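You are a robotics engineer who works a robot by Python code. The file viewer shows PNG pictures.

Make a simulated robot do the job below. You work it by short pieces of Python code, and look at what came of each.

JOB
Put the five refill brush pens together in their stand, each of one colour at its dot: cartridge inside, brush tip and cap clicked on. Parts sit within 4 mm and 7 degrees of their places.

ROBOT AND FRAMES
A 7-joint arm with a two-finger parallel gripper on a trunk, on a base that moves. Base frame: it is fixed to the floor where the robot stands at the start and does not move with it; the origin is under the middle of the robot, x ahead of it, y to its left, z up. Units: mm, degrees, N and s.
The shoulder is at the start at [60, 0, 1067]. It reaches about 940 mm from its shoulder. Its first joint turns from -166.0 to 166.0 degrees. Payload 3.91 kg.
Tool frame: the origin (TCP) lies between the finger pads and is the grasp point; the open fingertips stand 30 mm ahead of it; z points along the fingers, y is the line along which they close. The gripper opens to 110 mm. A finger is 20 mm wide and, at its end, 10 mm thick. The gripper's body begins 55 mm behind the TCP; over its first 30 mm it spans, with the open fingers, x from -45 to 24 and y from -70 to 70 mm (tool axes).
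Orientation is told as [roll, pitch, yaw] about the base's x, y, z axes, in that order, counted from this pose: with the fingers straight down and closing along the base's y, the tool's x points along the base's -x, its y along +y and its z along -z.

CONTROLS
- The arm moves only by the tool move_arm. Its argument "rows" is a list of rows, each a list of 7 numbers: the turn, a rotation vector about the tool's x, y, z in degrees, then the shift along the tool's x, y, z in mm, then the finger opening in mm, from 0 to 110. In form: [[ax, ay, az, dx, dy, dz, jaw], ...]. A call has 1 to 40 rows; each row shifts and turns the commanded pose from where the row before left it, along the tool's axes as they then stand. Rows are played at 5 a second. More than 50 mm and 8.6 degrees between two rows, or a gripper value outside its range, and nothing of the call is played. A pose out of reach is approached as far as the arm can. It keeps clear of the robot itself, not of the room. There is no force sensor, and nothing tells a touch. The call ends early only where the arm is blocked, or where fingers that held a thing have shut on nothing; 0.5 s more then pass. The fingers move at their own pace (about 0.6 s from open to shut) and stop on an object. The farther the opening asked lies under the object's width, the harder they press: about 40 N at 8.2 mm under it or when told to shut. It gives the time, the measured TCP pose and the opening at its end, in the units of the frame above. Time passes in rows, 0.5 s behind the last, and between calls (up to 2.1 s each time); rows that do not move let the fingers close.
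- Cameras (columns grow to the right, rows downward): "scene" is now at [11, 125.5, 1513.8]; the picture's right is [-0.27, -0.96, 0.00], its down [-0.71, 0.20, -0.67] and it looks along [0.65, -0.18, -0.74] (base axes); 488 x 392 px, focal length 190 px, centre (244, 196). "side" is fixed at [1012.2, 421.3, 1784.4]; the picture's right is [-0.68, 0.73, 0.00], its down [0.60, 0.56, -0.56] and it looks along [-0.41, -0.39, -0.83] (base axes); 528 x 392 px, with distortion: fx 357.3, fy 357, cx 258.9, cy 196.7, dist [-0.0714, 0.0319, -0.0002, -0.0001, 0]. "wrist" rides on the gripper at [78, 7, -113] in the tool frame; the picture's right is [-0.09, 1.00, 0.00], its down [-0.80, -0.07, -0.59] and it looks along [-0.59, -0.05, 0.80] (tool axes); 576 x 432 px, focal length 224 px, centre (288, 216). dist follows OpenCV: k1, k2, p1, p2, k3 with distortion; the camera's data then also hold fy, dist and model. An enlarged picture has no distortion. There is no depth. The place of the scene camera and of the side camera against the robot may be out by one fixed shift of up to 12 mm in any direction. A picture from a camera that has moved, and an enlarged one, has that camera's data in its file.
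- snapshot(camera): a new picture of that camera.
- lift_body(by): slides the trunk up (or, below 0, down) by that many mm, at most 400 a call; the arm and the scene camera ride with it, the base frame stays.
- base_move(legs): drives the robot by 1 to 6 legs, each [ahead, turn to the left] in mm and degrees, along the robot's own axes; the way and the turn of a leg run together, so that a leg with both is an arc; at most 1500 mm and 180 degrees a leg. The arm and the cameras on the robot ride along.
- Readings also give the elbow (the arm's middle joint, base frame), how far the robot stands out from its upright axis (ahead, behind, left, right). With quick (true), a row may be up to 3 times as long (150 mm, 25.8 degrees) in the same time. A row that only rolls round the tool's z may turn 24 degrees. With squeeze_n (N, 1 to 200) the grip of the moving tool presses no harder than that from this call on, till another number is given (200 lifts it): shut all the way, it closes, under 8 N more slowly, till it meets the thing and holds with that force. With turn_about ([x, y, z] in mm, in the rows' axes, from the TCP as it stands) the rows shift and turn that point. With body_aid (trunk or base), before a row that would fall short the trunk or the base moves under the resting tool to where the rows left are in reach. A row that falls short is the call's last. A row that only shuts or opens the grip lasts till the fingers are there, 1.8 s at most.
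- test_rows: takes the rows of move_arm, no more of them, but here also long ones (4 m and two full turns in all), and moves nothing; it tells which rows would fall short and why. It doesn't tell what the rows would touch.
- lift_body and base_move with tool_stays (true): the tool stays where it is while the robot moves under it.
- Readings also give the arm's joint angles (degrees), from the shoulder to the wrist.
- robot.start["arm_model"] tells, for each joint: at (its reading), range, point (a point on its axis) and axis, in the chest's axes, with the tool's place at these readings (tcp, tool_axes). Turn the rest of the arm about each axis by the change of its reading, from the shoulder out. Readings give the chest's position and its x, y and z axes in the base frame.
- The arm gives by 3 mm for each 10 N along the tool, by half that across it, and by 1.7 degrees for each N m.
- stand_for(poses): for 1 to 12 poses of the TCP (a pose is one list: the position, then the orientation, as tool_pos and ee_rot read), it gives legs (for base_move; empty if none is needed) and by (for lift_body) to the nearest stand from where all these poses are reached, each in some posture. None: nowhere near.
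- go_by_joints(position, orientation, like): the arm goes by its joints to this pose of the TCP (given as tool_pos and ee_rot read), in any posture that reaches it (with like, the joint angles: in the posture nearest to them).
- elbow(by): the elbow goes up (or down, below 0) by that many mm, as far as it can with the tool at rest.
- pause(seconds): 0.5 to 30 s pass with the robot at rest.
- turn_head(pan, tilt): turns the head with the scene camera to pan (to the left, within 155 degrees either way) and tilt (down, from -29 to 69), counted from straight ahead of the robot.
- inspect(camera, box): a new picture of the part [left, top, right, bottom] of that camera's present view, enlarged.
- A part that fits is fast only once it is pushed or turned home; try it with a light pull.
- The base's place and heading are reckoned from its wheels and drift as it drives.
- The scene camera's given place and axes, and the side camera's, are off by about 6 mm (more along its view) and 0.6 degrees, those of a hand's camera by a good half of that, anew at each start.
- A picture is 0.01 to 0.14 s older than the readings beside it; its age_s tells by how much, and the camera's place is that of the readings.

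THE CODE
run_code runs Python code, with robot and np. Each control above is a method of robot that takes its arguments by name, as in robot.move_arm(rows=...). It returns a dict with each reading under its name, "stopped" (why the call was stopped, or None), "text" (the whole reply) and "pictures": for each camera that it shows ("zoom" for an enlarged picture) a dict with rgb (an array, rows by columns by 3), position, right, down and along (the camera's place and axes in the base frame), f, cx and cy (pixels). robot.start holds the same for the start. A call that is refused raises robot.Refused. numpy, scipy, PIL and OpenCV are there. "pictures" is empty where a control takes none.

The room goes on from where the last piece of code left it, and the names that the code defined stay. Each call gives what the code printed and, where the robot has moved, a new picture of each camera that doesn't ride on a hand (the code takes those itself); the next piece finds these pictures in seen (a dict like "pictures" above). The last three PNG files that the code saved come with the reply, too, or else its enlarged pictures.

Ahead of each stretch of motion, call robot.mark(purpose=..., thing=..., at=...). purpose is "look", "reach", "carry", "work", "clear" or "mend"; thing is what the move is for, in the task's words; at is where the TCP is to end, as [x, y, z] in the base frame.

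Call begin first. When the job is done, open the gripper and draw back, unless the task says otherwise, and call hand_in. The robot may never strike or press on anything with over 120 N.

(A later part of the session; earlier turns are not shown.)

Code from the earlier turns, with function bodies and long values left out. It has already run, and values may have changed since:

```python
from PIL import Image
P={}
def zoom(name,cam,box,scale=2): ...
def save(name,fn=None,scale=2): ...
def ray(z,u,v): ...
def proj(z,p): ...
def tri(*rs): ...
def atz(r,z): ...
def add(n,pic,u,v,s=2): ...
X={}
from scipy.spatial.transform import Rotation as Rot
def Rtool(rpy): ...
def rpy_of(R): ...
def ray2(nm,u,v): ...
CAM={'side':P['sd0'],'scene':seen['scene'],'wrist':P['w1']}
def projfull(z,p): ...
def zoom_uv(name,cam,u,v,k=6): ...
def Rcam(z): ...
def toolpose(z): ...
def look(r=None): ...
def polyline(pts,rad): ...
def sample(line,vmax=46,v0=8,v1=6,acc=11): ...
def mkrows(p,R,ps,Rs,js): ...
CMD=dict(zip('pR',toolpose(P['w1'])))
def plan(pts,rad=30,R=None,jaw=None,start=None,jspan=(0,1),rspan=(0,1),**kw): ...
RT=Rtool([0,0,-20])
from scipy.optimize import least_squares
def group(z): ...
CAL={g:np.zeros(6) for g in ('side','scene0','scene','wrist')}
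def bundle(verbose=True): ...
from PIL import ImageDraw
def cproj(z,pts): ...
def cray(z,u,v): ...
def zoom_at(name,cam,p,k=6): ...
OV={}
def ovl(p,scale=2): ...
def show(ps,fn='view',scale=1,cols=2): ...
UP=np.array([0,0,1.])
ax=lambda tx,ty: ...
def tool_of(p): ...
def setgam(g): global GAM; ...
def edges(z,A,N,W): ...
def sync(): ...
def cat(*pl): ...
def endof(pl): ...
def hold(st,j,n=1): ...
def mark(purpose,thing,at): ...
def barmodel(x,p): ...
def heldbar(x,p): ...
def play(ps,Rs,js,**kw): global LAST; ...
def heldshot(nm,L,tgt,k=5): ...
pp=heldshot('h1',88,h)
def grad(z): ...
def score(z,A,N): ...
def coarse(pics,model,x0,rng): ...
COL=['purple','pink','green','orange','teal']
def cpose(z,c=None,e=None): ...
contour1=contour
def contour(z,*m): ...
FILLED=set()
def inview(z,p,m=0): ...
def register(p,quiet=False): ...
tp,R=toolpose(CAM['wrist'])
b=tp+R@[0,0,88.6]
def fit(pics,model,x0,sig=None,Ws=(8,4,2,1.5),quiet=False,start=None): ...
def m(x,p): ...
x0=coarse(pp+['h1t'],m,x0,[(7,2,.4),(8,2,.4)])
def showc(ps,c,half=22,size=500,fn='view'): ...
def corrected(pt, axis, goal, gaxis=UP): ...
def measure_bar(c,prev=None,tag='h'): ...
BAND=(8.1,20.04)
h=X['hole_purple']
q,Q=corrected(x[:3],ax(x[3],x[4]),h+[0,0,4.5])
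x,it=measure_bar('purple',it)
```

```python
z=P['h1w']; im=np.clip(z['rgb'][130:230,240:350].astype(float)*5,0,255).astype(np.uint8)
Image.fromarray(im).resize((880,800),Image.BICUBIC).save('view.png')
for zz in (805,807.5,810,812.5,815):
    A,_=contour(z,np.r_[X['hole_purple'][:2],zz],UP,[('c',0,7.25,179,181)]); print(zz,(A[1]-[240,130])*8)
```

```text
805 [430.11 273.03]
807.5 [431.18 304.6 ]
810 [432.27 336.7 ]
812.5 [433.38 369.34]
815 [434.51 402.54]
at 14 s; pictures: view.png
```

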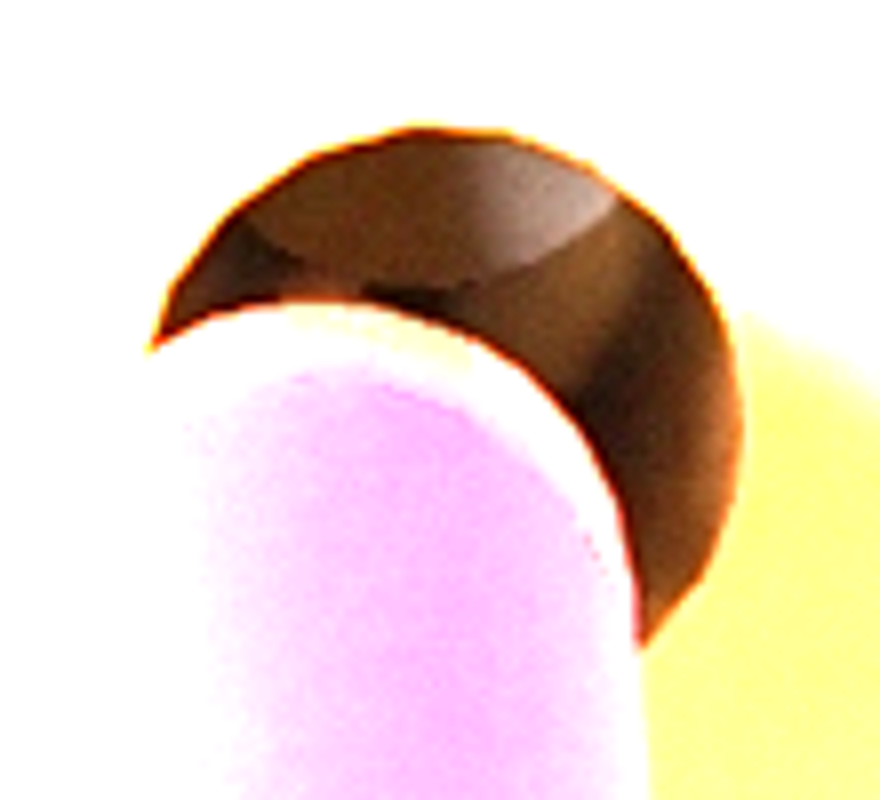

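```python
REG={}
def key(z): return (tuple(z['position']),tuple(z['along']))
def cpose(z,c=None,e=None):
    plain=c is None and e is None
    if not(plain and '_cp' in z):
        c=CAL[group(z)] if c is None else c
        if e is not None: c=c+e
        if '_R' not in z: z['_R']=Rcam(z)
        R=z['_R']; o,R2=np.array(z['position'])+R@c[:3], R@Rot.from_rotvec(np.radians(c[3:])).as_matrix()
        if not plain: return o,R2
        z['_cp']=(o,R2); z['_k']=key(z)
    o,R=z['_cp']; g=REG.get(z.get('_k'))
    if g is not None: o=g[0]@o+g[1]; R=g[0]@R
    return o+z.get('_t',0),R
def truetool():
    z=CAM['wrist']; p,R=toolpose(z); g=REG.get(key(z))
    return (p,R) if g is None else (g[0]@p+g[1],g[0]@R)
def tool_of(p):
    tp,R=truetool(); return R.T@(np.array(p)-tp)
def regwrist():
    z=CAM['wrist']; k=key(z); REG.pop(k,None); tp,R=toolpose(z)
    cs=sorted(COL,key=lambda c:np.linalg.norm(X['hole_'+c]-tp))[:3]; pics=[]
    for c in cs: zoom_at('r_'+c,'wrist',X['dot_'+c]*.65+X['hole_'+c]*.35,5); pics.append('r_'+c)
    piv=X['dot_'+cs[0]]
    def tf(x):
        Q=Rot.from_rotvec(np.radians(x[3:])).as_matrix(); return Q,tp+x[:3]-Q@tp
    def model(x,p):
        c=p[2:]; Q,T=tf(x); out=[(Q.T@(X['dot_'+c]-T),Q.T@UP,[('c',0,8.95,0,354)])]
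        if c not in FILLED and c!=cs[0]: out.append((Q.T@(X['hole_'+c]-T),Q.T@UP,[('c',0,7.27,0,354)]))
        return tuple(out)
    xs=coarse(pics,model,np.zeros(6),[(0,2.1,.3),(1,2.1,.3)])
    x=fit(pics,model,np.zeros(6),sig=[.6,.6,.6,.1,.1,.1],Ws=(4,2,1.5),quiet=True,start=xs)
    REG[k]=tf(x); p,R=truetool()
    print('  regwrist',x,'q %.2f'%fit.q,'true',p,rpy_of(R),'err',p-CMD['p'],rpy_of(R)-rpy_of(CMD['R']))
    for p in pics: OV.pop(p,None)
def topmodel(x,p): return x[:3],ax(x[3],x[4]),[('c',0,4.74,0,354),('c',0,6.99,-60,60),('c',0,6.99,130,230),('c',-BAND[0],7.02,-70,70),('c',-BAND[1],7.02,-70,70),('s',-58,-50,7.0)]
def held_top(it):
    regwrist(); tp,R=truetool(); OV.clear()
    zoom_at('t','wrist',tp-[0,0,25],3.5); t0=tp+R@it[1]; d=R@(it[1]-it[0]); x0=[*t0,*np.degrees(d[:2]/d[2])]
    xs=coarse(['t'],topmodel,x0,[(2,6,.4),(1,.6,.3)])
    x=fit(['t'],topmodel,x0,sig=[.3,.3,5,.3,.3],Ws=(4,2,1.5),start=xs); print('top',x[:3],'in tool',tool_of(x[:3])); show(['t'],scale=1.5); return x
regwrist()
mark('work','purple pen barrel',CMD['p']-[0,0,37])
r=play(*plan([CMD['p']+[.2,.1,-37]],vmax=8,v0=4,v1=2,acc=2))
x=held_top(it)
```

```text
regwrist [ 0.72 -0.7  -0.02  0.06  0.05 -0.02] q 0.96 true [687.6  151.79 928.08] [ -0.33   0.4  -20.04] err [-1.39 -2.56 -0.  ] [-0.13 -0.17 -0.04]
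rows 7 stopped None | cmd [689.19 154.45 891.08] cam [688.3  152.12 892.84] err [-0.89 -2.33  1.76] rpy [  0.06   0.71 -19.96] | read [688.5, 152.2, 893.2] open 13.3 t 16.1 q [-55.1, 36.2, -13.5, 107.2, 13.6, 38.6, 33.3]
  regwrist [-0.35 -1.09  0.84  0.14  0.1  -0.03] q 0.91 true [687.95 151.04 893.68] [  0.16   0.85 -19.99] err [-1.24 -3.41  2.6 ] [0.36 0.28 0.01]
  fit [686.06 151.67 896.82   0.17  -0.3 ] med|r| 0.19 inl {'t': 0.6}
top [686.06 151.67 896.82] in tool [ 2.05 -0.05 -3.11]
at 16 s; pictures: scene, side, view.png
```

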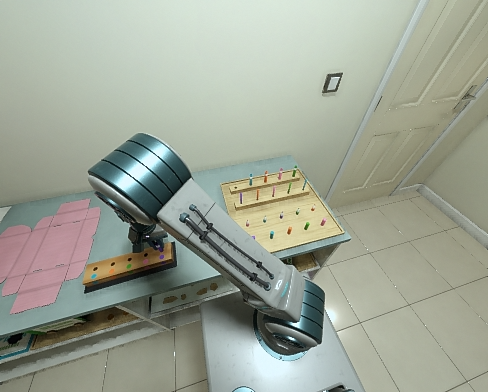

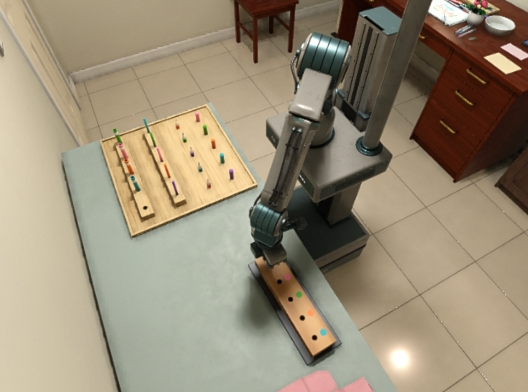

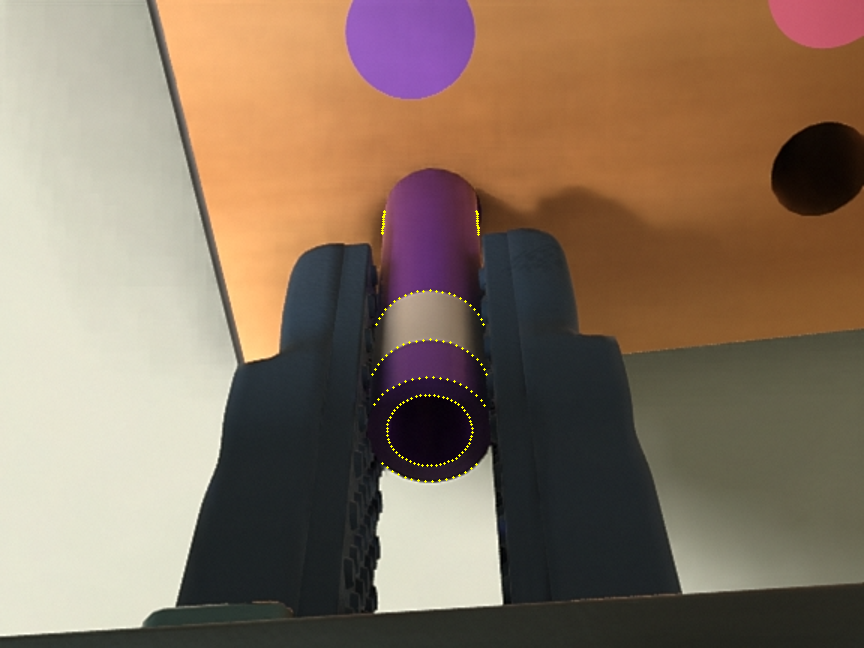

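```python
def dz(*d,**kw):
    ps=[CMD['p']+np.array([0,0,s]) for s in np.cumsum(d)]
    return play(ps,[CMD['R']]*len(ps),[CMD['j']]*len(ps),**kw)
it=(np.array([1.0,.1,85.9]),np.array([2.05,-.05,-3.1]))
dz(-2,-2); x=held_top(it)
mark('work','purple pen barrel',CMD['p']+[0,0,8.6])
dz(4,3,1.6); x=held_top(it)
```

```text
rows 2 stopped None | cmd [689.19 154.45 887.08] cam [688.37 152.   892.77] err [-0.82 -2.45  5.68] rpy [  0.14   0.76 -19.95] | read [688.6, 152.1, 893.1] open 13.3 t 16.7 q [-55.0, 36.3, -13.4, 107.1, 13.7, 38.6, 33.2]
  regwrist [-0.41 -0.98  0.76  0.11  0.1  -0.04] q 0.96 true [687.96 151.02 893.53] [  0.21   0.89 -19.99] err [-1.23 -3.43  6.44] [0.4  0.32 0.01]
  fit [685.92 151.72 896.92   0.13  -0.31] med|r| 0.15 inl {'t': 0.5}
top [685.92 151.72 896.92] in tool [ 2.21 -0.03 -3.36]
rows 3 stopped None | cmd [689.19 154.45 895.68] cam [687.22 152.51 895.7 ] err [-1.98 -1.94  0.02] rpy [ -0.24   0.69 -19.99] | read [689.1, 152.5, 895.8] open 13.3 t 17.7 q [-55.4, 36.0, -13.7, 107.1, 13.3, 39.0, 33.7]
  regwrist [ 0.82 -0.76 -0.45  0.09  0.08 -0.06] q 0.91 true [688.04 151.76 895.25] [ -0.18   0.79 -20.05] err [-1.15 -2.69 -0.43] [ 0.01  0.22 -0.05]
  fit [686.01 152.48 898.63   0.16   0.12] med|r| 0.13 inl {'t': 0.51}
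top [686.01 152.48 898.63] in tool [ 2.2  -0.03 -3.35]
at 18 s; pictures: scene, side, view.png
```

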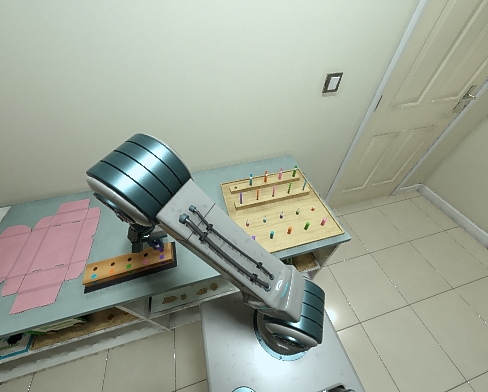

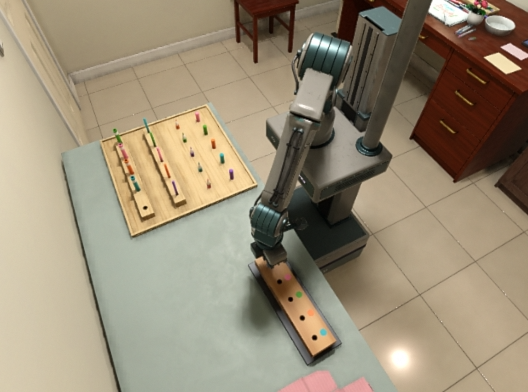

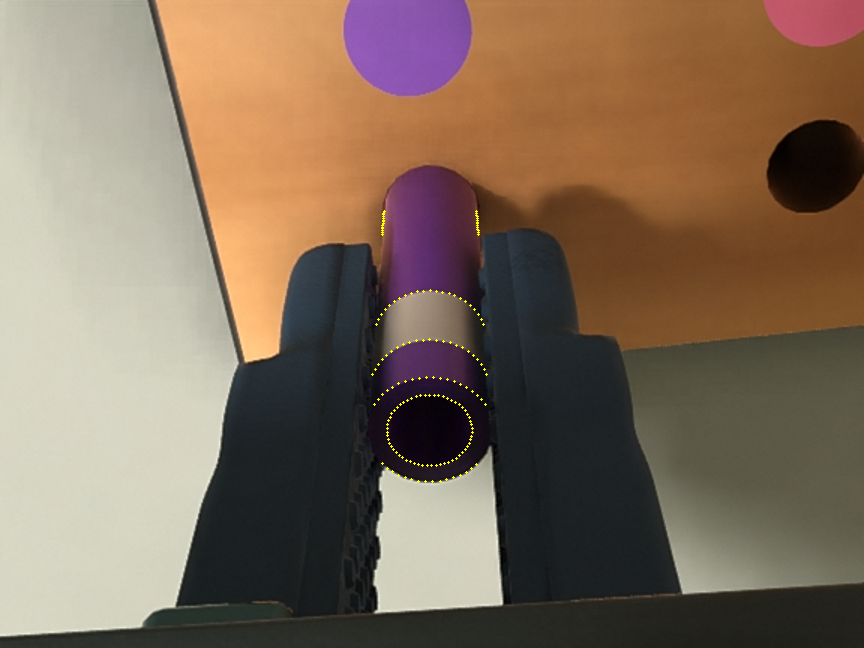

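```python
def release_and_reach(done,thing,g,down=0,zt=968,jaw=36,R=None,extra=None):
    p=CMD['p']-[0,0,down]; st=(p,CMD['R'],CMD['j'])
    mark('clear',done,p)
    parts=([hold(st,CMD['j'],2)] if down else [])+[hold(st,jaw)]
    play(*cat(*parts))
    if extra: extra()
    mark('reach',thing,g)
    return play(*plan([[*p[:2],zt],[*g[:2],zt],g],rad=[(30,110),(110,30)],R=RT if R is None else R,v0=10,v1=4,acc=9))
def measure_traybar(c):
    OV.clear(); b=X['bar_'+c]
    zoom_at('g','wrist',b-[0,0,25],3.5)
    def m(x,p): return x[:3],ax(x[3],x[4]),[('c',0,4.74,0,354),('c',0,6.99,0,354),('c',-BAND[0],7.02,-70,70),('c',-BAND[1],7.02,-70,70),('s',-58,-25,7.0)]
    x0=[*b,0,0]; xs=coarse(['g'],m,x0,[(0,2.4,.3),(1,2.4,.3)])
    x=fit(['g'],m,x0,sig=[3,3,.3,.3,.3],Ws=(4,2,1.5),start=xs); tp,R=truetool()
    print('barrel - tcp',x[:3]-tp,'in tool',tool_of(x[:3])); show(['g'],scale=1.5); return x[:3]-tp
g=np.r_[X['bar_teal'][:2],895]+[0,1,0]
r=release_and_reach('purple pen barrel','teal pen barrel',g,down=2.6)
d=measure_traybar('teal'); FILLED.add('purple')
```

```text
rows 3 stopped None | cmd [689.19 154.45 893.08] cam [687.66 152.43 890.64] err [-1.53 -2.02 -2.45] rpy [ -0.12   0.73 -19.94] | read [688.8, 152.3, 892.3] open 36.4 t 18.6 q [-55.2, 36.3, -13.4, 107.2, 13.5, 38.6, 33.5]
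rows 18 stopped None | cmd [ 779.97 -346.94  895.  ] cam [ 778.05 -349.57  894.79] err [-1.91 -2.64 -0.21] rpy [ -0.14   0.1  -19.88] | read [779.9, -349.4, 894.1] open 36.4 t 22.7 q [-1.3, 50.6, -16.1, 78.2, 15.4, 53.4, -18.6]
  fit [ 778.07 -349.38  897.79    0.     -0.03] med|r| 0.14 inl {'g': 0.89}
barrel - tcp [0.02 0.19 3.  ] in tool [ 0.06  0.18 -3.  ]
at 23 s; pictures: scene, side, view.png
```

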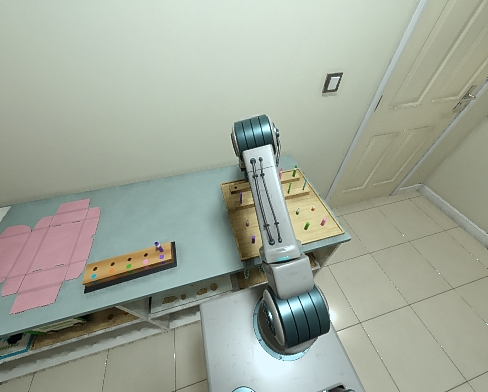

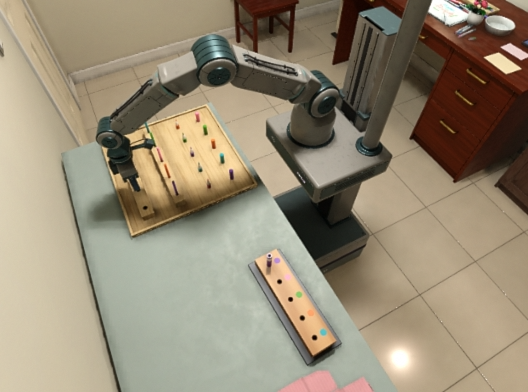

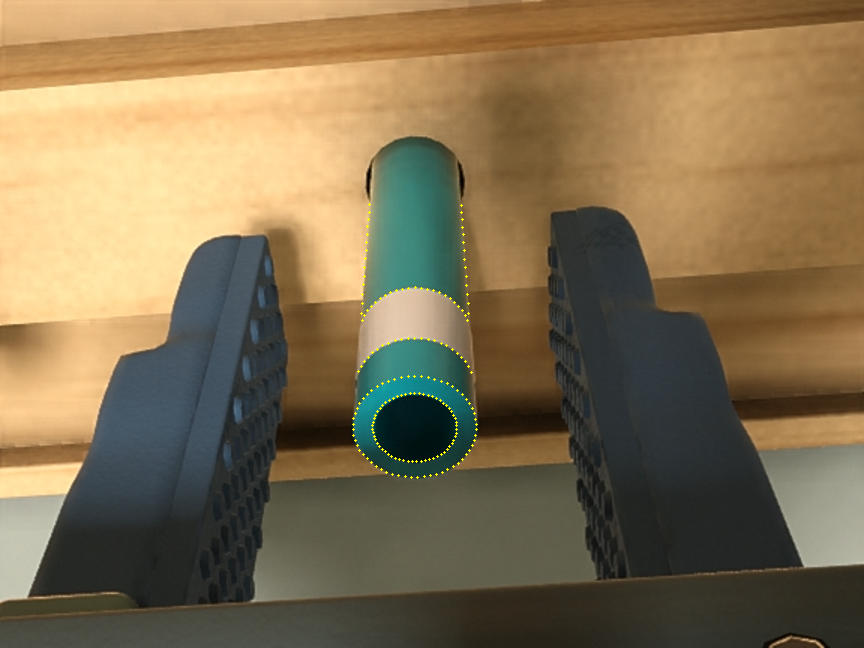

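```python
print(look()[0]); d=measure_traybar('teal')
BIAS=np.array([-1.0,-2.6,0])
def grip_and_carry(thing,d,goal,zt,lift,drop,squeeze=25,final=None):
    p=CMD['p']+np.r_[d[:2],0]*(np.linalg.norm(d[:2])>0.3); st=(p,CMD['R'],CMD['j'])
    parts=([hold(st,CMD['j'])] if np.linalg.norm(d[:2])>1 else [])+[hold(st,0)]
    r=play(*cat(*parts),squeeze_n=squeeze)
    if r['opening']<3: raise RuntimeError('empty grip')
    mark('carry',thing,goal if final is None else final)
    return play(*plan([[*p[:2],zt],[*goal[:2],zt],goal],rad=[(zt-p[2]-lift,110),(90,zt-goal[2]-drop)],R=RT,v0=8,v1=3,acc=9))
def carry_bar(c,d):
    h=X['hole_'+c]
    grip_and_carry(c+' pen barrel',d,np.r_[h[:2],931]-BIAS,1022,60,40,final=[*h[:2],894])
def measure_bar(c,prev=None,tag='h'):
    OV.clear(); h=X['hole_'+c]; regwrist()
    pp=heldshot(tag,88,h)
    for p in pp[1:]: register(p)
    tp,R=truetool()
    zoom_at(tag+'t','wrist',tp-[0,0,20],4); OV.clear()
    def m(x,p):
        L=89.0
        els={'w':[('s',4,30,7.0),('c',0,6.9,-65,65)],'c':[('s',4,36,6.9),('c',0,6.9,-30,30)],'d':[('s',3,22,6.95),('c',0,6.9,-60,60)],'t':[('c',L,4.74,0,354),('c',L,6.99,-60,60),('c',L,6.99,130,230),('c',L-BAND[0],7.02,-70,70),('c',L-BAND[1],7.02,-70,70)]}[p[-1]]
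        return x[:3],ax(x[3],x[4]),els
    b0,t0=prev if prev is not None else (np.array([0,0,86.0]),np.array([0,0,-3.0]))
    b=tp+R@b0; d=R@(t0-b0); x0=np.array([*b,*np.degrees(d[:2]/d[2])]); al=pp+[tag+'t']
    xs=coarse(al,m,x0,[(0,2.0,.4),(1,1.2,.4),(2,1.5,.75)])
    x=fit(al,m,x0,sig=[2,2,1,1,1],Ws=(5,3,2,1.5),start=xs)
    it=(tool_of(x[:3]),tool_of(x[:3]+ax(x[3],x[4])*89))
    print('offset',x[:3]-h,'tilt',x[3:],'in tool',*it)
    showc(pp,x[:3]); return x,it
carry_bar('teal',d)
x,it=measure_bar('teal')
```

```text
[ 778.05 -349.57  894.79]
  fit [ 778.07 -349.38  897.79    0.     -0.03] med|r| 0.13 inl {'g': 0.89}
barrel - tcp [0.02 0.19 3.  ] in tool [ 0.06  0.18 -3.  ]
rows 1 stopped None | cmd [ 779.97 -346.94  895.  ] cam [ 780.17 -348.57  894.69] err [ 0.2  -1.63 -0.31] rpy [ -0.19   0.1  -19.97] | read [780.5, -349.2, 894.7] open 13.2 t 24.0 q [-1.3, 50.6, -16.1, 78.1, 15.3, 53.5, -18.5]
rows 24 stopped None | cmd [758.39 375.06 931.  ] cam [758.06 370.95 929.9 ] err [-0.33 -4.11 -1.1 ] rpy [ -0.13   0.01 -19.99] | read [760.1, 371.4, 929.8] open 13.2 t 29.2 q [-64.6, 56.4, -10.5, 58.8, 9.6, 65.7, 54.6]
  regwrist [-0.46 -0.7   0.29 -0.01  0.04 -0.01] q 1.00 true [757.6  370.24 930.2 ] [ -0.16   0.05 -20.  ] err [-0.79 -4.81 -0.8 ] [-0.16  0.05  0.  ]
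  reg hc [ 0.07 -0.1 ] q 0.27
  reg hd [0.04 0.08] q 0.32
  fit [757.33 370.13 843.12   0.12   0.08] med|r| 0.24 inl {'hw': 0.49, 'hc': 0.05, 'hd': 0.31, 'ht': 0.51}
offset [-0.06 -2.32  5.62] tilt [0.12 0.08] in tool [ 0.15  0.04 87.08] [ 0.09 -0.03 -1.92]
at 29 s; pictures: scene, side, view.png
```

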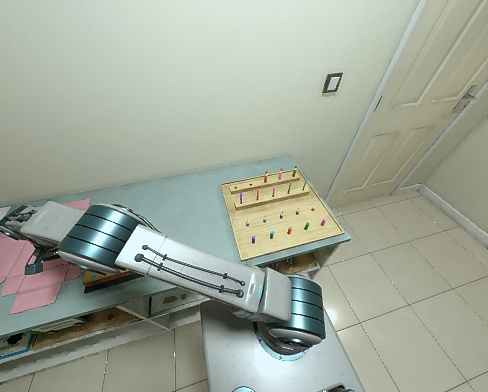

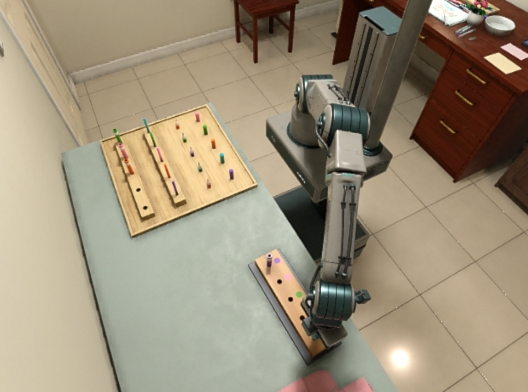

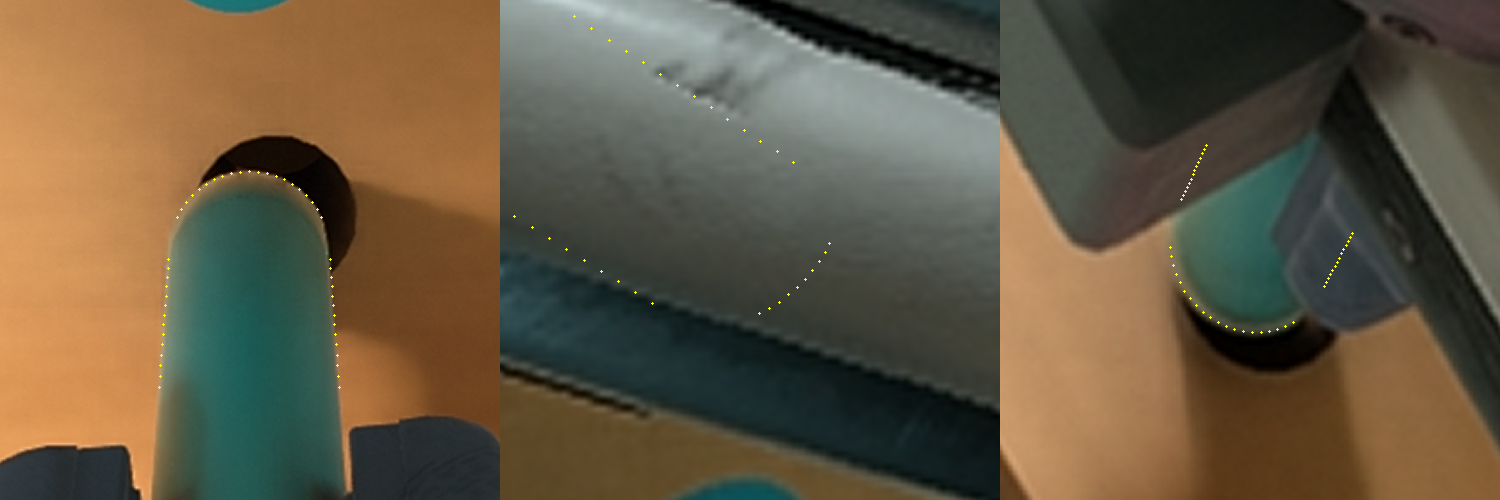

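```python
def insert_bar(c,x,it):
    h=X['hole_'+c]
    q,Q=corrected(x[:3],ax(x[3],x[4]),h+[0,0,min(4.5,x[2]-h[2])])
    z0=min(4.5,x[2]-h[2])+h[2]; D=z0-807.9+1.5
    a=([q],[Q],[0]); b=plan([q-[0,0,D]],start=(q,Q,0),vmax=9,v0=1.5,v1=2,acc=2)
    play(*cat(a,b)); return held_top(it)
xt=insert_bar('teal',x,it)
```

```text
rows 8 stopped None | cmd [758.27 377.26 894.29] cam [758.   373.11 894.25] err [-0.27 -4.15 -0.03] rpy [ -0.1   -0.25 -19.93] | read [759.7, 373.6, 894.4] open 13.2 t 31.0 q [-65.6, 59.4, -11.9, 59.2, 11.3, 62.5, 54.0]
  regwrist [-0.62  0.16  0.71  0.05  0.04 -0.08] q 0.98 true [757.38 373.27 894.96] [ -0.06  -0.2  -20.01] err [-0.89 -3.99  0.67] [-0.17 -0.11 -0.01]
  fit [757.26 373.33 896.91   0.     0.41] med|r| 0.11 inl {'t': 0.5}
top [757.26 373.33 896.91] in tool [ 0.12  0.02 -1.95]
at 31 s; pictures: scene, side, view.png
```

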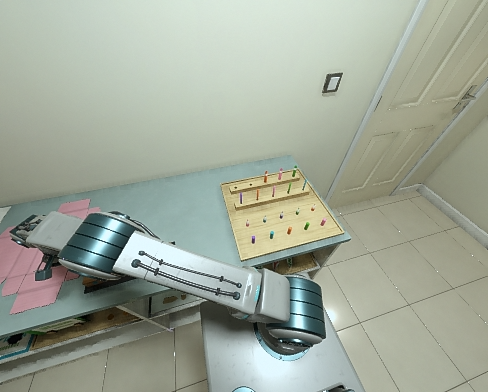

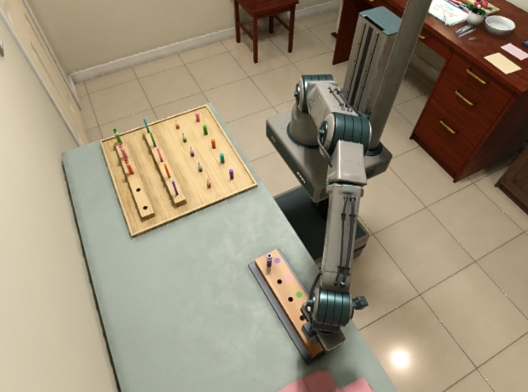

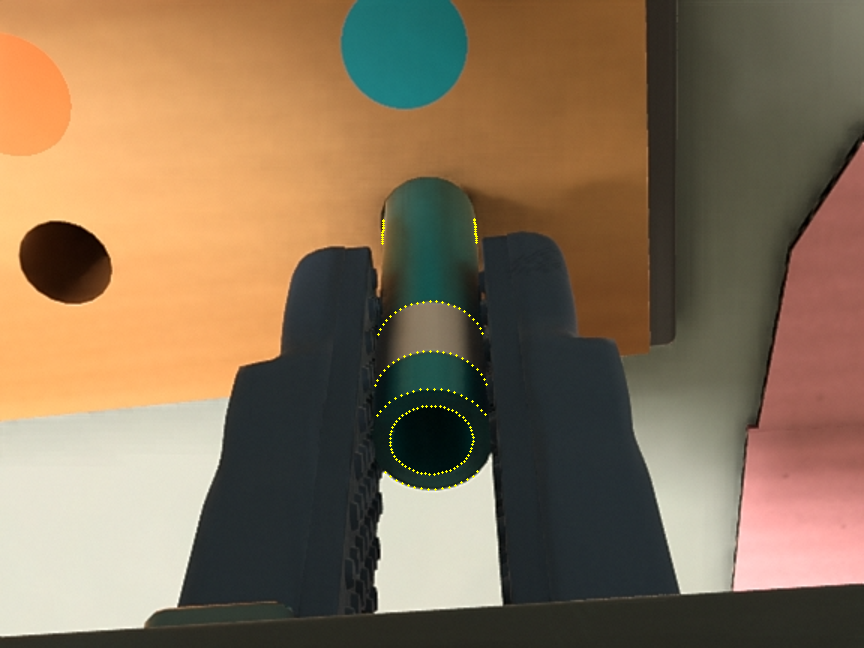

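```python
FILLED.add('teal')
SB={'purple':np.array([-1.1,-2.7,-.3]),'pink':np.array([-1.0,-3.1,-.5]),'green':np.array([-.9,-3.6,-.6]),'orange':np.array([-.8,-4.1,-.7]),'teal':np.array([-.8,-4.5,-.8])}
def carry_bar(c,d):
    h=X['hole_'+c]
    grip_and_carry(c+' pen barrel',d,np.r_[h[:2],931.5]-SB[c],1022,60,40,final=[*h[:2],894])
g=np.r_[X['bar_orange'][:2],895]+[0,1.1,0]
r=release_and_reach('teal pen barrel','orange pen barrel',g)
d=measure_traybar('orange')
```

```text
rows 1 stopped None | cmd [758.27 377.26 894.29] cam [758.59 375.54 892.98] err [ 0.32 -1.73 -1.31] rpy [ -0.22  -0.18 -19.93] | read [756.9, 375.4, 894.1] open 36.1 t 31.9 q [-65.5, 59.6, -11.9, 59.1, 11.3, 62.5, 54.0]
rows 24 stopped None | cmd [ 752.46 -421.96  895.  ] cam [ 751.47 -424.83  893.05] err [-0.99 -2.86 -1.95] rpy [ -0.14  -0.17 -20.02] | read [751.3, -424.2, 895.3] open 36.1 t 37.2 q [6.7, 52.8, -15.7, 73.7, 15.1, 55.3, -25.2]
  fit [ 751.55 -423.7   897.12   -0.24    0.1 ] med|r| 0.41 inl {'g': 0.59}
barrel - tcp [0.07 1.12 4.07] in tool [ 0.3   1.07 -4.07]
at 37 s; pictures: scene, side, view.png
```

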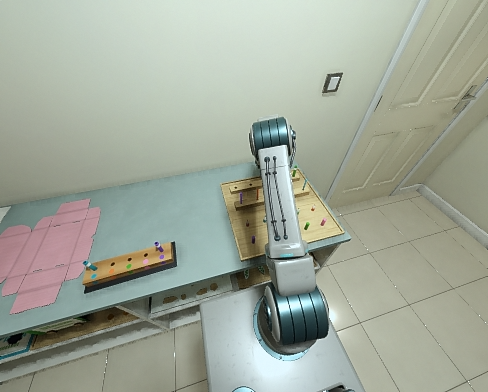

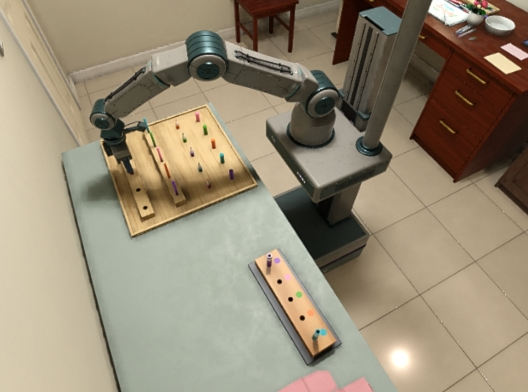

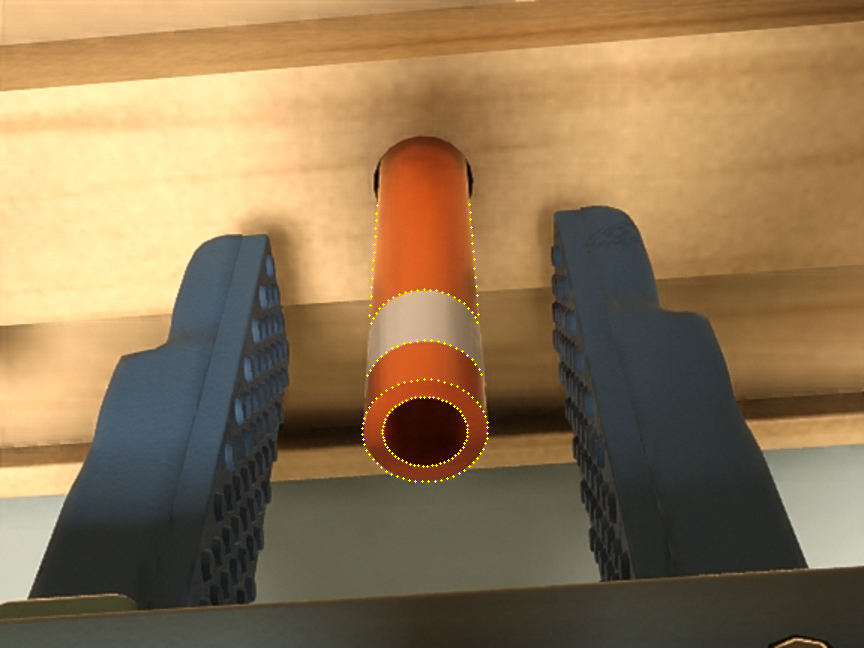

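```python
def regcmd(b=(0,-1.8,0.3)):
    z=CAM['wrist']; p,R=toolpose(z); REG[key(z)]=(np.eye(3),CMD['p']+b-p)
def measure_traybar(c):
    OV.clear(); b=X['bar_'+c]; regcmd()
    zoom_at('g','wrist',b-[0,0,25],3.5)
    def m(x,p): return x[:3],ax(x[3],x[4]),[('c',0,4.74,0,354),('c',0,6.99,0,354),('c',-BAND[0],7.02,-70,70),('c',-BAND[1],7.02,-70,70),('s',-58,-25,7.0)]
    x0=[*b,0,0]; xs=coarse(['g'],m,x0,[(0,2.4,.3),(1,2.4,.3)])
    x=fit(['g'],m,x0,sig=[3,3,.5,.3,.3],Ws=(4,2,1.5),start=xs); tp,R=truetool()
    print('barrel - tcp',x[:3]-tp,'in tool',tool_of(x[:3])); show(['g'],scale=1.2); return x[:3]-tp
d=measure_traybar('orange')
carry_bar('orange',d)
x,it=measure_bar('orange')
```

```text
fit [ 753.39 -423.02  897.94    0.04   -0.03] med|r| 0.12 inl {'g': 0.89}
barrel - tcp [0.92 0.74 2.64] in tool [-0.62  1.01 -2.64]
rows 2 stopped None | cmd [ 753.39 -421.22  895.  ] cam [ 752.02 -424.16  894.22] err [-1.36 -2.94 -0.78] rpy [ -0.19  -0.22 -20.03] | read [753.4, -423.5, 893.9] open 13.2 t 38.4 q [6.7, 53.0, -15.7, 73.4, 15.0, 55.4, -25.0]
rows 24 stopped None | cmd [740.42 321.48 932.2 ] cam [741.86 321.5  930.4 ] err [ 1.44  0.02 -1.8 ] rpy [ -0.1    0.09 -19.97] | read [740.4, 321.1, 931.4] open 13.2 t 43.6 q [-62.2, 48.6, -8.7, 73.9, 7.7, 58.2, 52.1]
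  regwrist [-1.38 -1.05  0.66 -0.02  0.08 -0.04] q 0.99 true [740.47 320.45 931.06] [ -0.14   0.15 -20.01] err [ 0.05 -1.03 -1.14] [-0.14  0.15 -0.01]
  reg hc [ 0.06 -0.1 ] q 0.75
  reg hd [-0.02 -0.13] q 0.39
  fit [739.44 320.56 844.87   0.51  -0.04] med|r| 0.21 inl {'hw': 0.96, 'hc': 0.68, 'hd': 0.5, 'ht': 0.65}
offset [-0.18  3.17  7.37] tilt [ 0.51 -0.04] in tool [ 0.78 -0.04 86.19] [ 0.25 -0.05 -2.81]
at 44 s; pictures: scene, side, view.png
```

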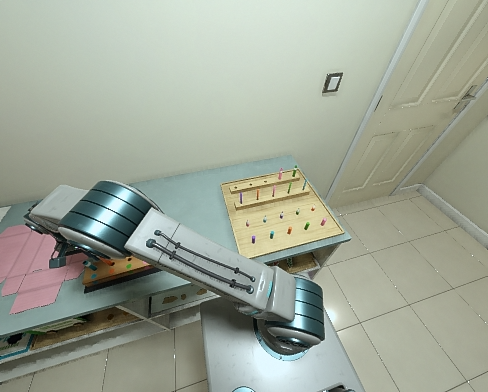

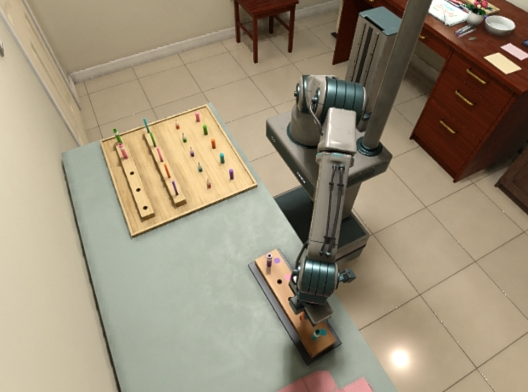

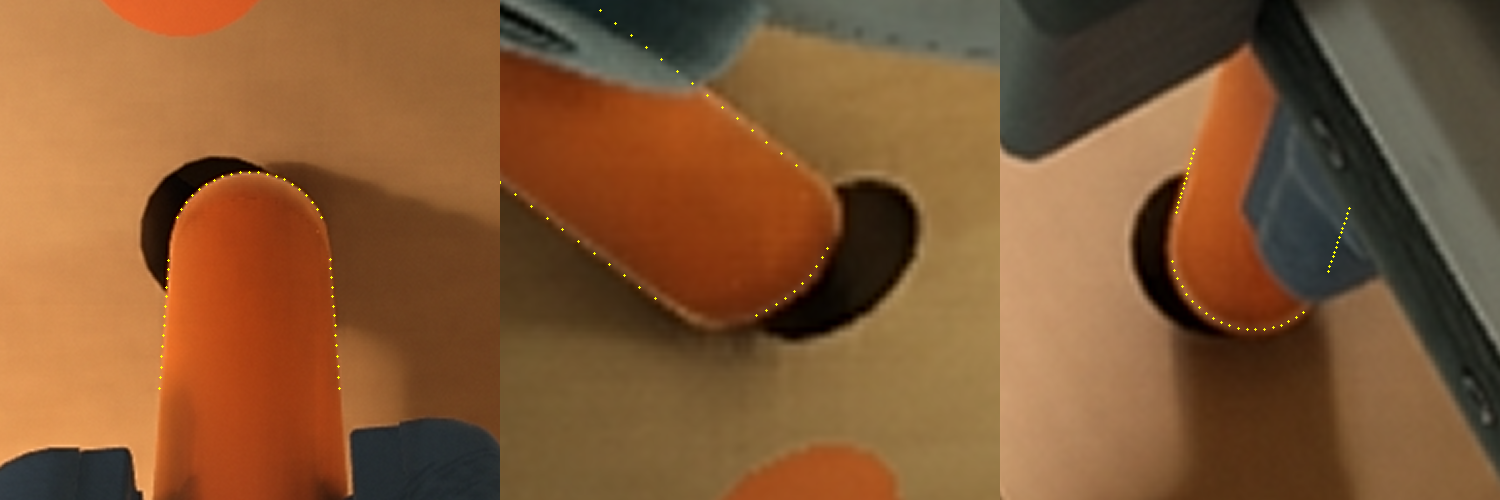

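```python
h=X['hole_orange']
q,Q=corrected(x[:3],ax(x[3],x[4]),h+[0,0,4.2])
r=play([q],[Q],[0])
x,it=measure_bar('orange',it)
```

```text
rows 1 stopped None | cmd [739.84 318.37 929.04] cam [740.95 316.35 927.93] err [ 1.11 -2.02 -1.11] rpy [  0.2   -0.55 -19.94] | read [741.7, 316.8, 929.2] open 13.2 t 44.1 q [-62.1, 48.0, -8.8, 75.6, 7.5, 56.4, 51.9]
  regwrist [-0.9  -0.38  0.09  0.07  0.04 -0.07] q 0.99 true [740.05 315.98 928.02] [  0.25  -0.49 -20.01] err [ 0.21 -2.4  -1.03] [ 0.11  0.01 -0.01]
  reg hc [ 0.07 -0.03] q 0.77
  reg hd [ 0.01 -0.03] q 0.31
  fit [740.11 316.3  841.87  -0.24  -0.18] med|r| 0.22 inl {'hw': 0.96, 'hc': 0.63, 'hd': 0.25, 'ht': 0.64}
offset [ 0.49 -1.09  4.37] tilt [-0.24 -0.18] in tool [ 0.79 -0.05 86.14] [ 0.29 -0.05 -2.86]
at 44 s; pictures: scene, side, view.png
```

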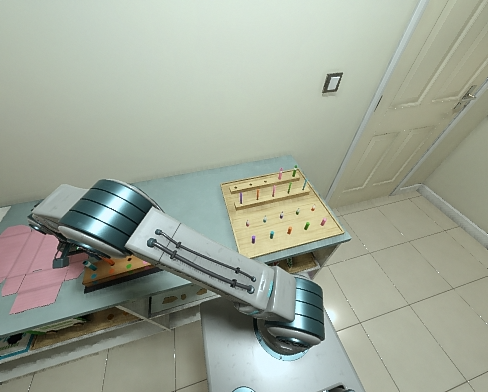

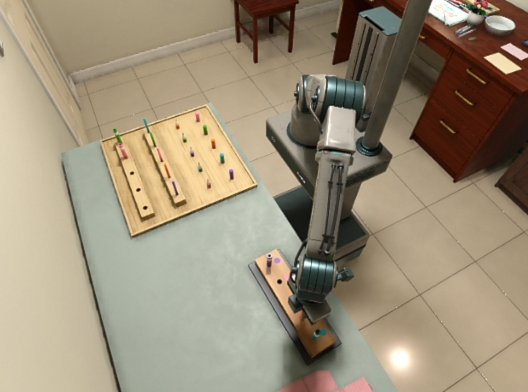

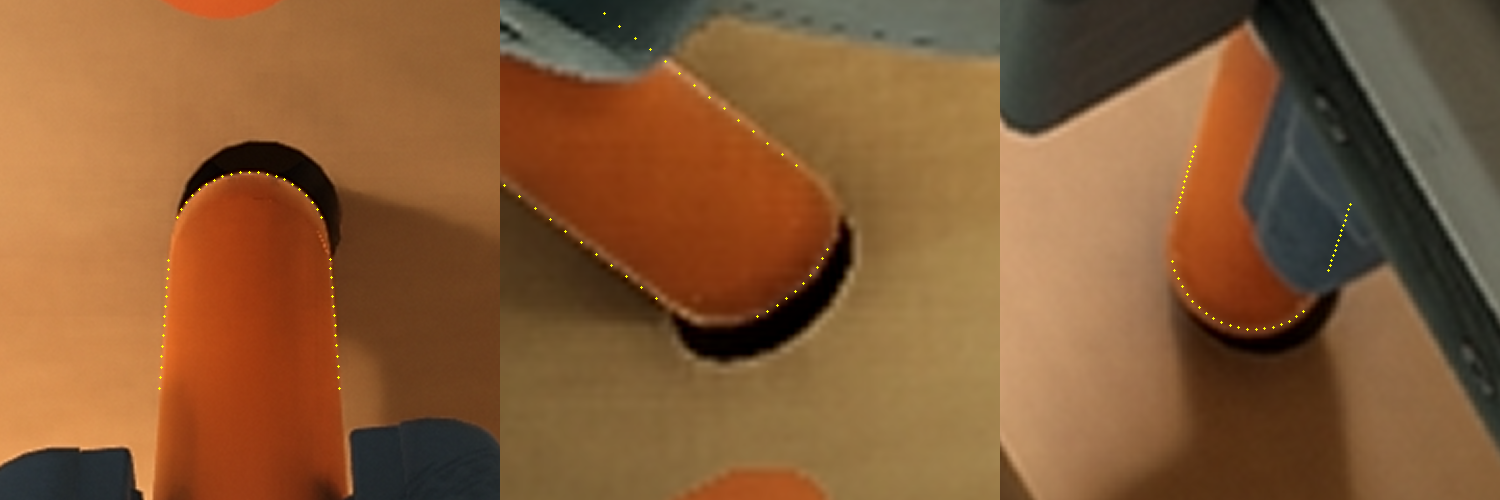

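```python
xt=insert_bar('orange',x,it)
```

```text
rows 8 stopped None | cmd [739.72 319.73 893.56] cam [742.36 316.93 893.05] err [ 2.64 -2.8  -0.52] rpy [ -0.22  -0.24 -19.98] | read [741.7, 316.5, 894.7] open 13.2 t 45.9 q [-61.8, 51.3, -8.4, 75.4, 7.8, 54.0, 51.8]
  regwrist [-1.15 -0.1   1.06  0.05  0.05  0.02] q 0.95 true [741.21 316.83 894.1 ] [ -0.2   -0.17 -19.96] err [ 1.49 -2.9   0.54] [-0.08  0.16  0.04]
  fit [740.85 316.95 897.3    0.62  -0.06] med|r| 0.22 inl {'t': 0.73}
top [740.85 316.95 897.3 ] in tool [ 0.36 -0.02 -3.2 ]
at 46 s; pictures: scene, side, view.png
```

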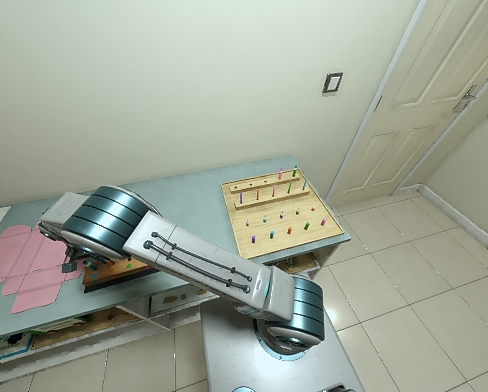

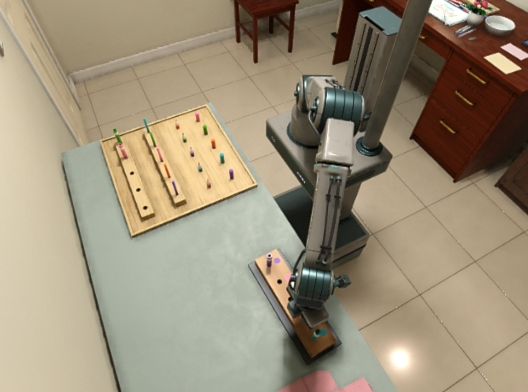

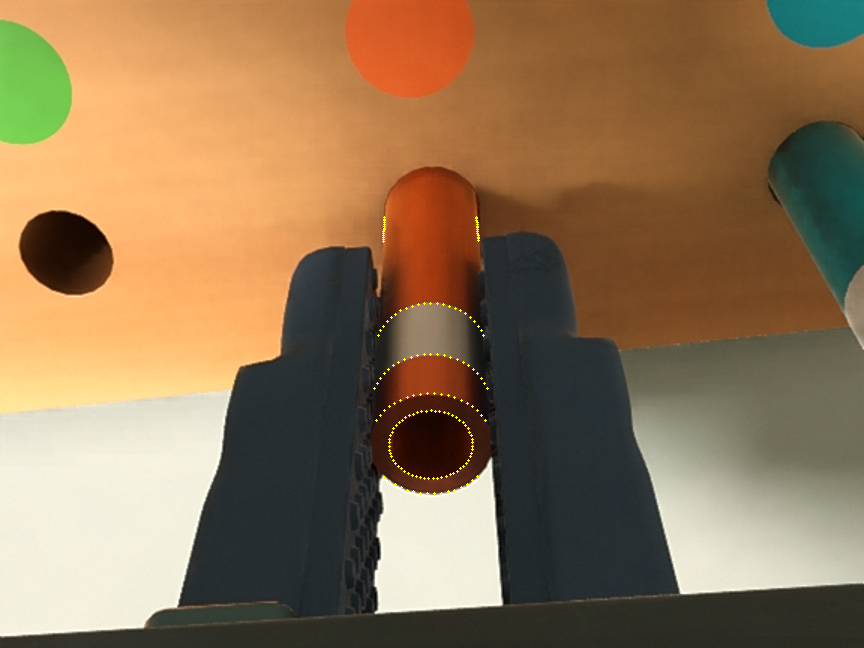

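```python
FILLED.add('orange')
for c in COL: SB[c]=np.array([-.3,-2.7,-.7])
g=np.r_[X['bar_pink'][:2],895]+[0.3,1.6,0]
r=release_and_reach('orange pen barrel','pink pen barrel',g)
d=measure_traybar('pink')
assert fit.q>0.6 and np.linalg.norm(d[:2])<3.5
carry_bar('pink',d)
x,it=measure_bar('pink')
```

```text
rows 1 stopped None | cmd [739.72 319.73 893.56] cam [740.99 317.27 890.21] err [ 1.28 -2.46 -3.35] rpy [ -0.26  -0.35 -20.08] | read [741.3, 317.5, 891.8] open 36.4 t 46.6 q [-61.9, 51.5, -8.4, 75.5, 7.8, 53.6, 51.9]
rows 24 stopped None | cmd [ 725.19 -496.66  895.  ] cam [ 724.16 -499.04  892.68] err [-1.04 -2.38 -2.32] rpy [ -0.08  -0.2  -19.87] | read [724.1, -498.0, 893.1] open 36.4 t 51.9 q [15.8, 56.7, -12.9, 65.2, 12.6, 59.2, -29.6]
  fit [ 724.82 -498.35  898.38    0.08    0.11] med|r| 0.15 inl {'g': 0.88}
barrel - tcp [-0.37  0.11  3.08] in tool [ 0.38 -0.02 -3.08]
rows 1 stopped None | cmd [ 724.82 -496.55  895.  ] cam [ 724.54 -498.12  893.34] err [-0.29 -1.57 -1.66] rpy [  0.1    0.18 -19.92] | read [724.6, -497.7, 893.3] open 13.2 t 53.1 q [15.7, 57.0, -13.0, 64.6, 12.5, 60.0, -29.4]
rows 23 stopped None | cmd [704.43 209.9  932.2 ] cam [706.95 207.83 930.99] err [ 2.52 -2.07 -1.21] rpy [  0.12   0.3  -19.9 ] | read [705.8, 206.3, 931.1] open 13.2 t 58.2 q [-53.1, 36.2, -5.0, 97.9, 4.4, 46.2, 45.9]
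  regwrist [-2.08 -1.41 -0.44 -0.05  0.14 -0.04] q 0.99 true [704.87 206.42 930.54] [  0.03   0.41 -19.94] err [ 0.43 -3.48 -1.66] [0.03 0.41 0.06]
  reg hc [ 0.18 -0.21] q 0.94
  reg hd [ 0.14 -0.01] q 0.57
  fit [704.46 206.46 845.53   0.27  -0.03] med|r| 0.26 inl {'hw': 0.94, 'hc': 0.47, 'hd': 0.35, 'ht': 0.53}
offset [ 0.33 -0.74  8.03] tilt [ 0.27 -0.03] in tool [-0.22 -0.14 85.02] [ 0.02  0.   -3.98]
at 58 s; pictures: scene, side, view.png
```

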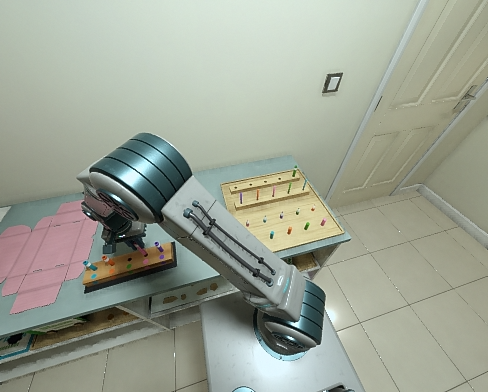

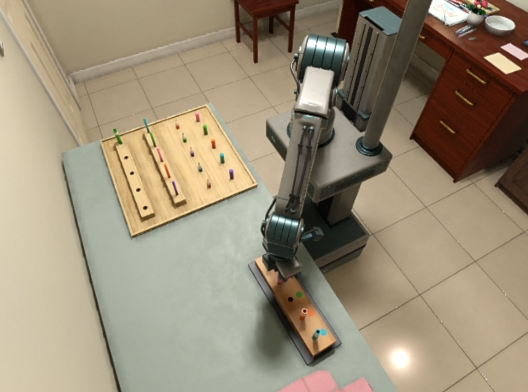

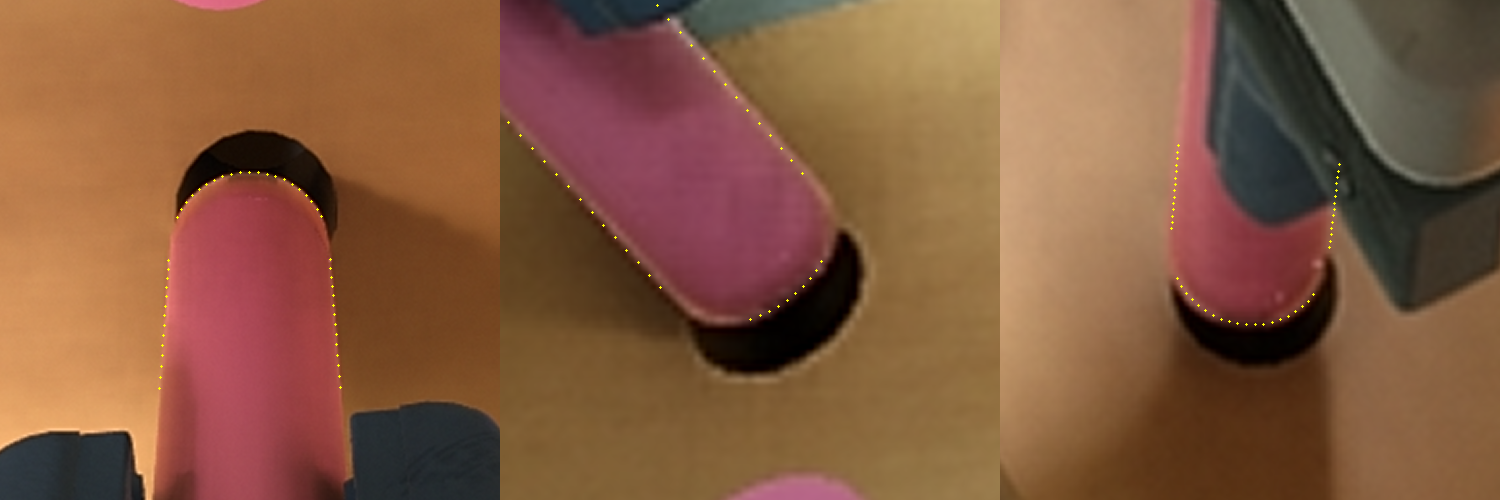

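```python
x[1]+=0.3
xt=insert_bar('pink',x,it)
assert abs(xt[2]-897)<1.2
FILLED.add('pink')
g=np.r_[X['bar_green'][:2],896]+[0,1.6,0]
r=release_and_reach('pink pen barrel','green pen barrel',g)
def regcmd(b=(0,-1.8,-0.8)):
    z=CAM['wrist']; p,R=toolpose(z); REG[key(z)]=(np.eye(3),CMD['p']+b-p)
d=measure_traybar('green')
a=plan([[*CMD['p'][:2],1022],[*X['hole_green'][:2],1022]],rad=[(66,110)])
print(robot.test_rows(rows=mkrows(CMD['p'],CMD['R'],*a))['text'])
```

```text
rows 8 stopped None | cmd [703.71 210.38 893.09] cam [705.5  206.75 891.69] err [ 1.79 -3.63 -1.39] rpy [ -0.17  -0.05 -19.9 ] | read [706.5, 207.8, 893.3] open 13.2 t 59.9 q [-53.0, 39.9, -4.7, 98.6, 4.5, 41.7, 45.9]
  regwrist [-0.04 -0.02  1.62  0.05  0.07 -0.06] q 0.83 true [705.46 206.74 893.31] [ -0.15   0.03 -19.96] err [ 1.75 -3.65  0.23] [-0.21  0.29  0.04]
  fit [705.39 206.81 897.72   0.4    0.1 ] med|r| 0.29 inl {'t': 0.66}
top [705.39 206.81 897.72] in tool [ 0.09  0.03 -4.4 ]
rows 1 stopped None | cmd [703.71 210.38 893.09] cam [706.17 207.21 890.7 ] err [ 2.46 -3.17 -2.38] rpy [ -0.1   -0.21 -20.03] | read [706.3, 207.5, 891.3] open 36.6 t 60.5 q [-53.1, 40.2, -4.8, 98.5, 4.4, 41.5, 46.0]
rows 24 stopped None | cmd [ 697.56 -571.91  896.  ] cam [ 700.84 -574.68  892.9 ] err [ 3.28 -2.77 -3.1 ] rpy [  0.03  -0.08 -19.97] | read [701.1, -575.5, 894.6] open 36.6 t 65.7 q [24.2, 63.9, -10.3, 49.6, 10.0, 67.1, -32.9]
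  fit [ 695.76 -573.56  897.64   -0.     -0.03] med|r| 0.35 inl {'g': 0.22}
barrel - tcp [-1.81  0.15  2.44] in tool [ 1.75 -0.47 -2.44]
every row is in reach
at 66 s; pictures: scene, side, view.png
```

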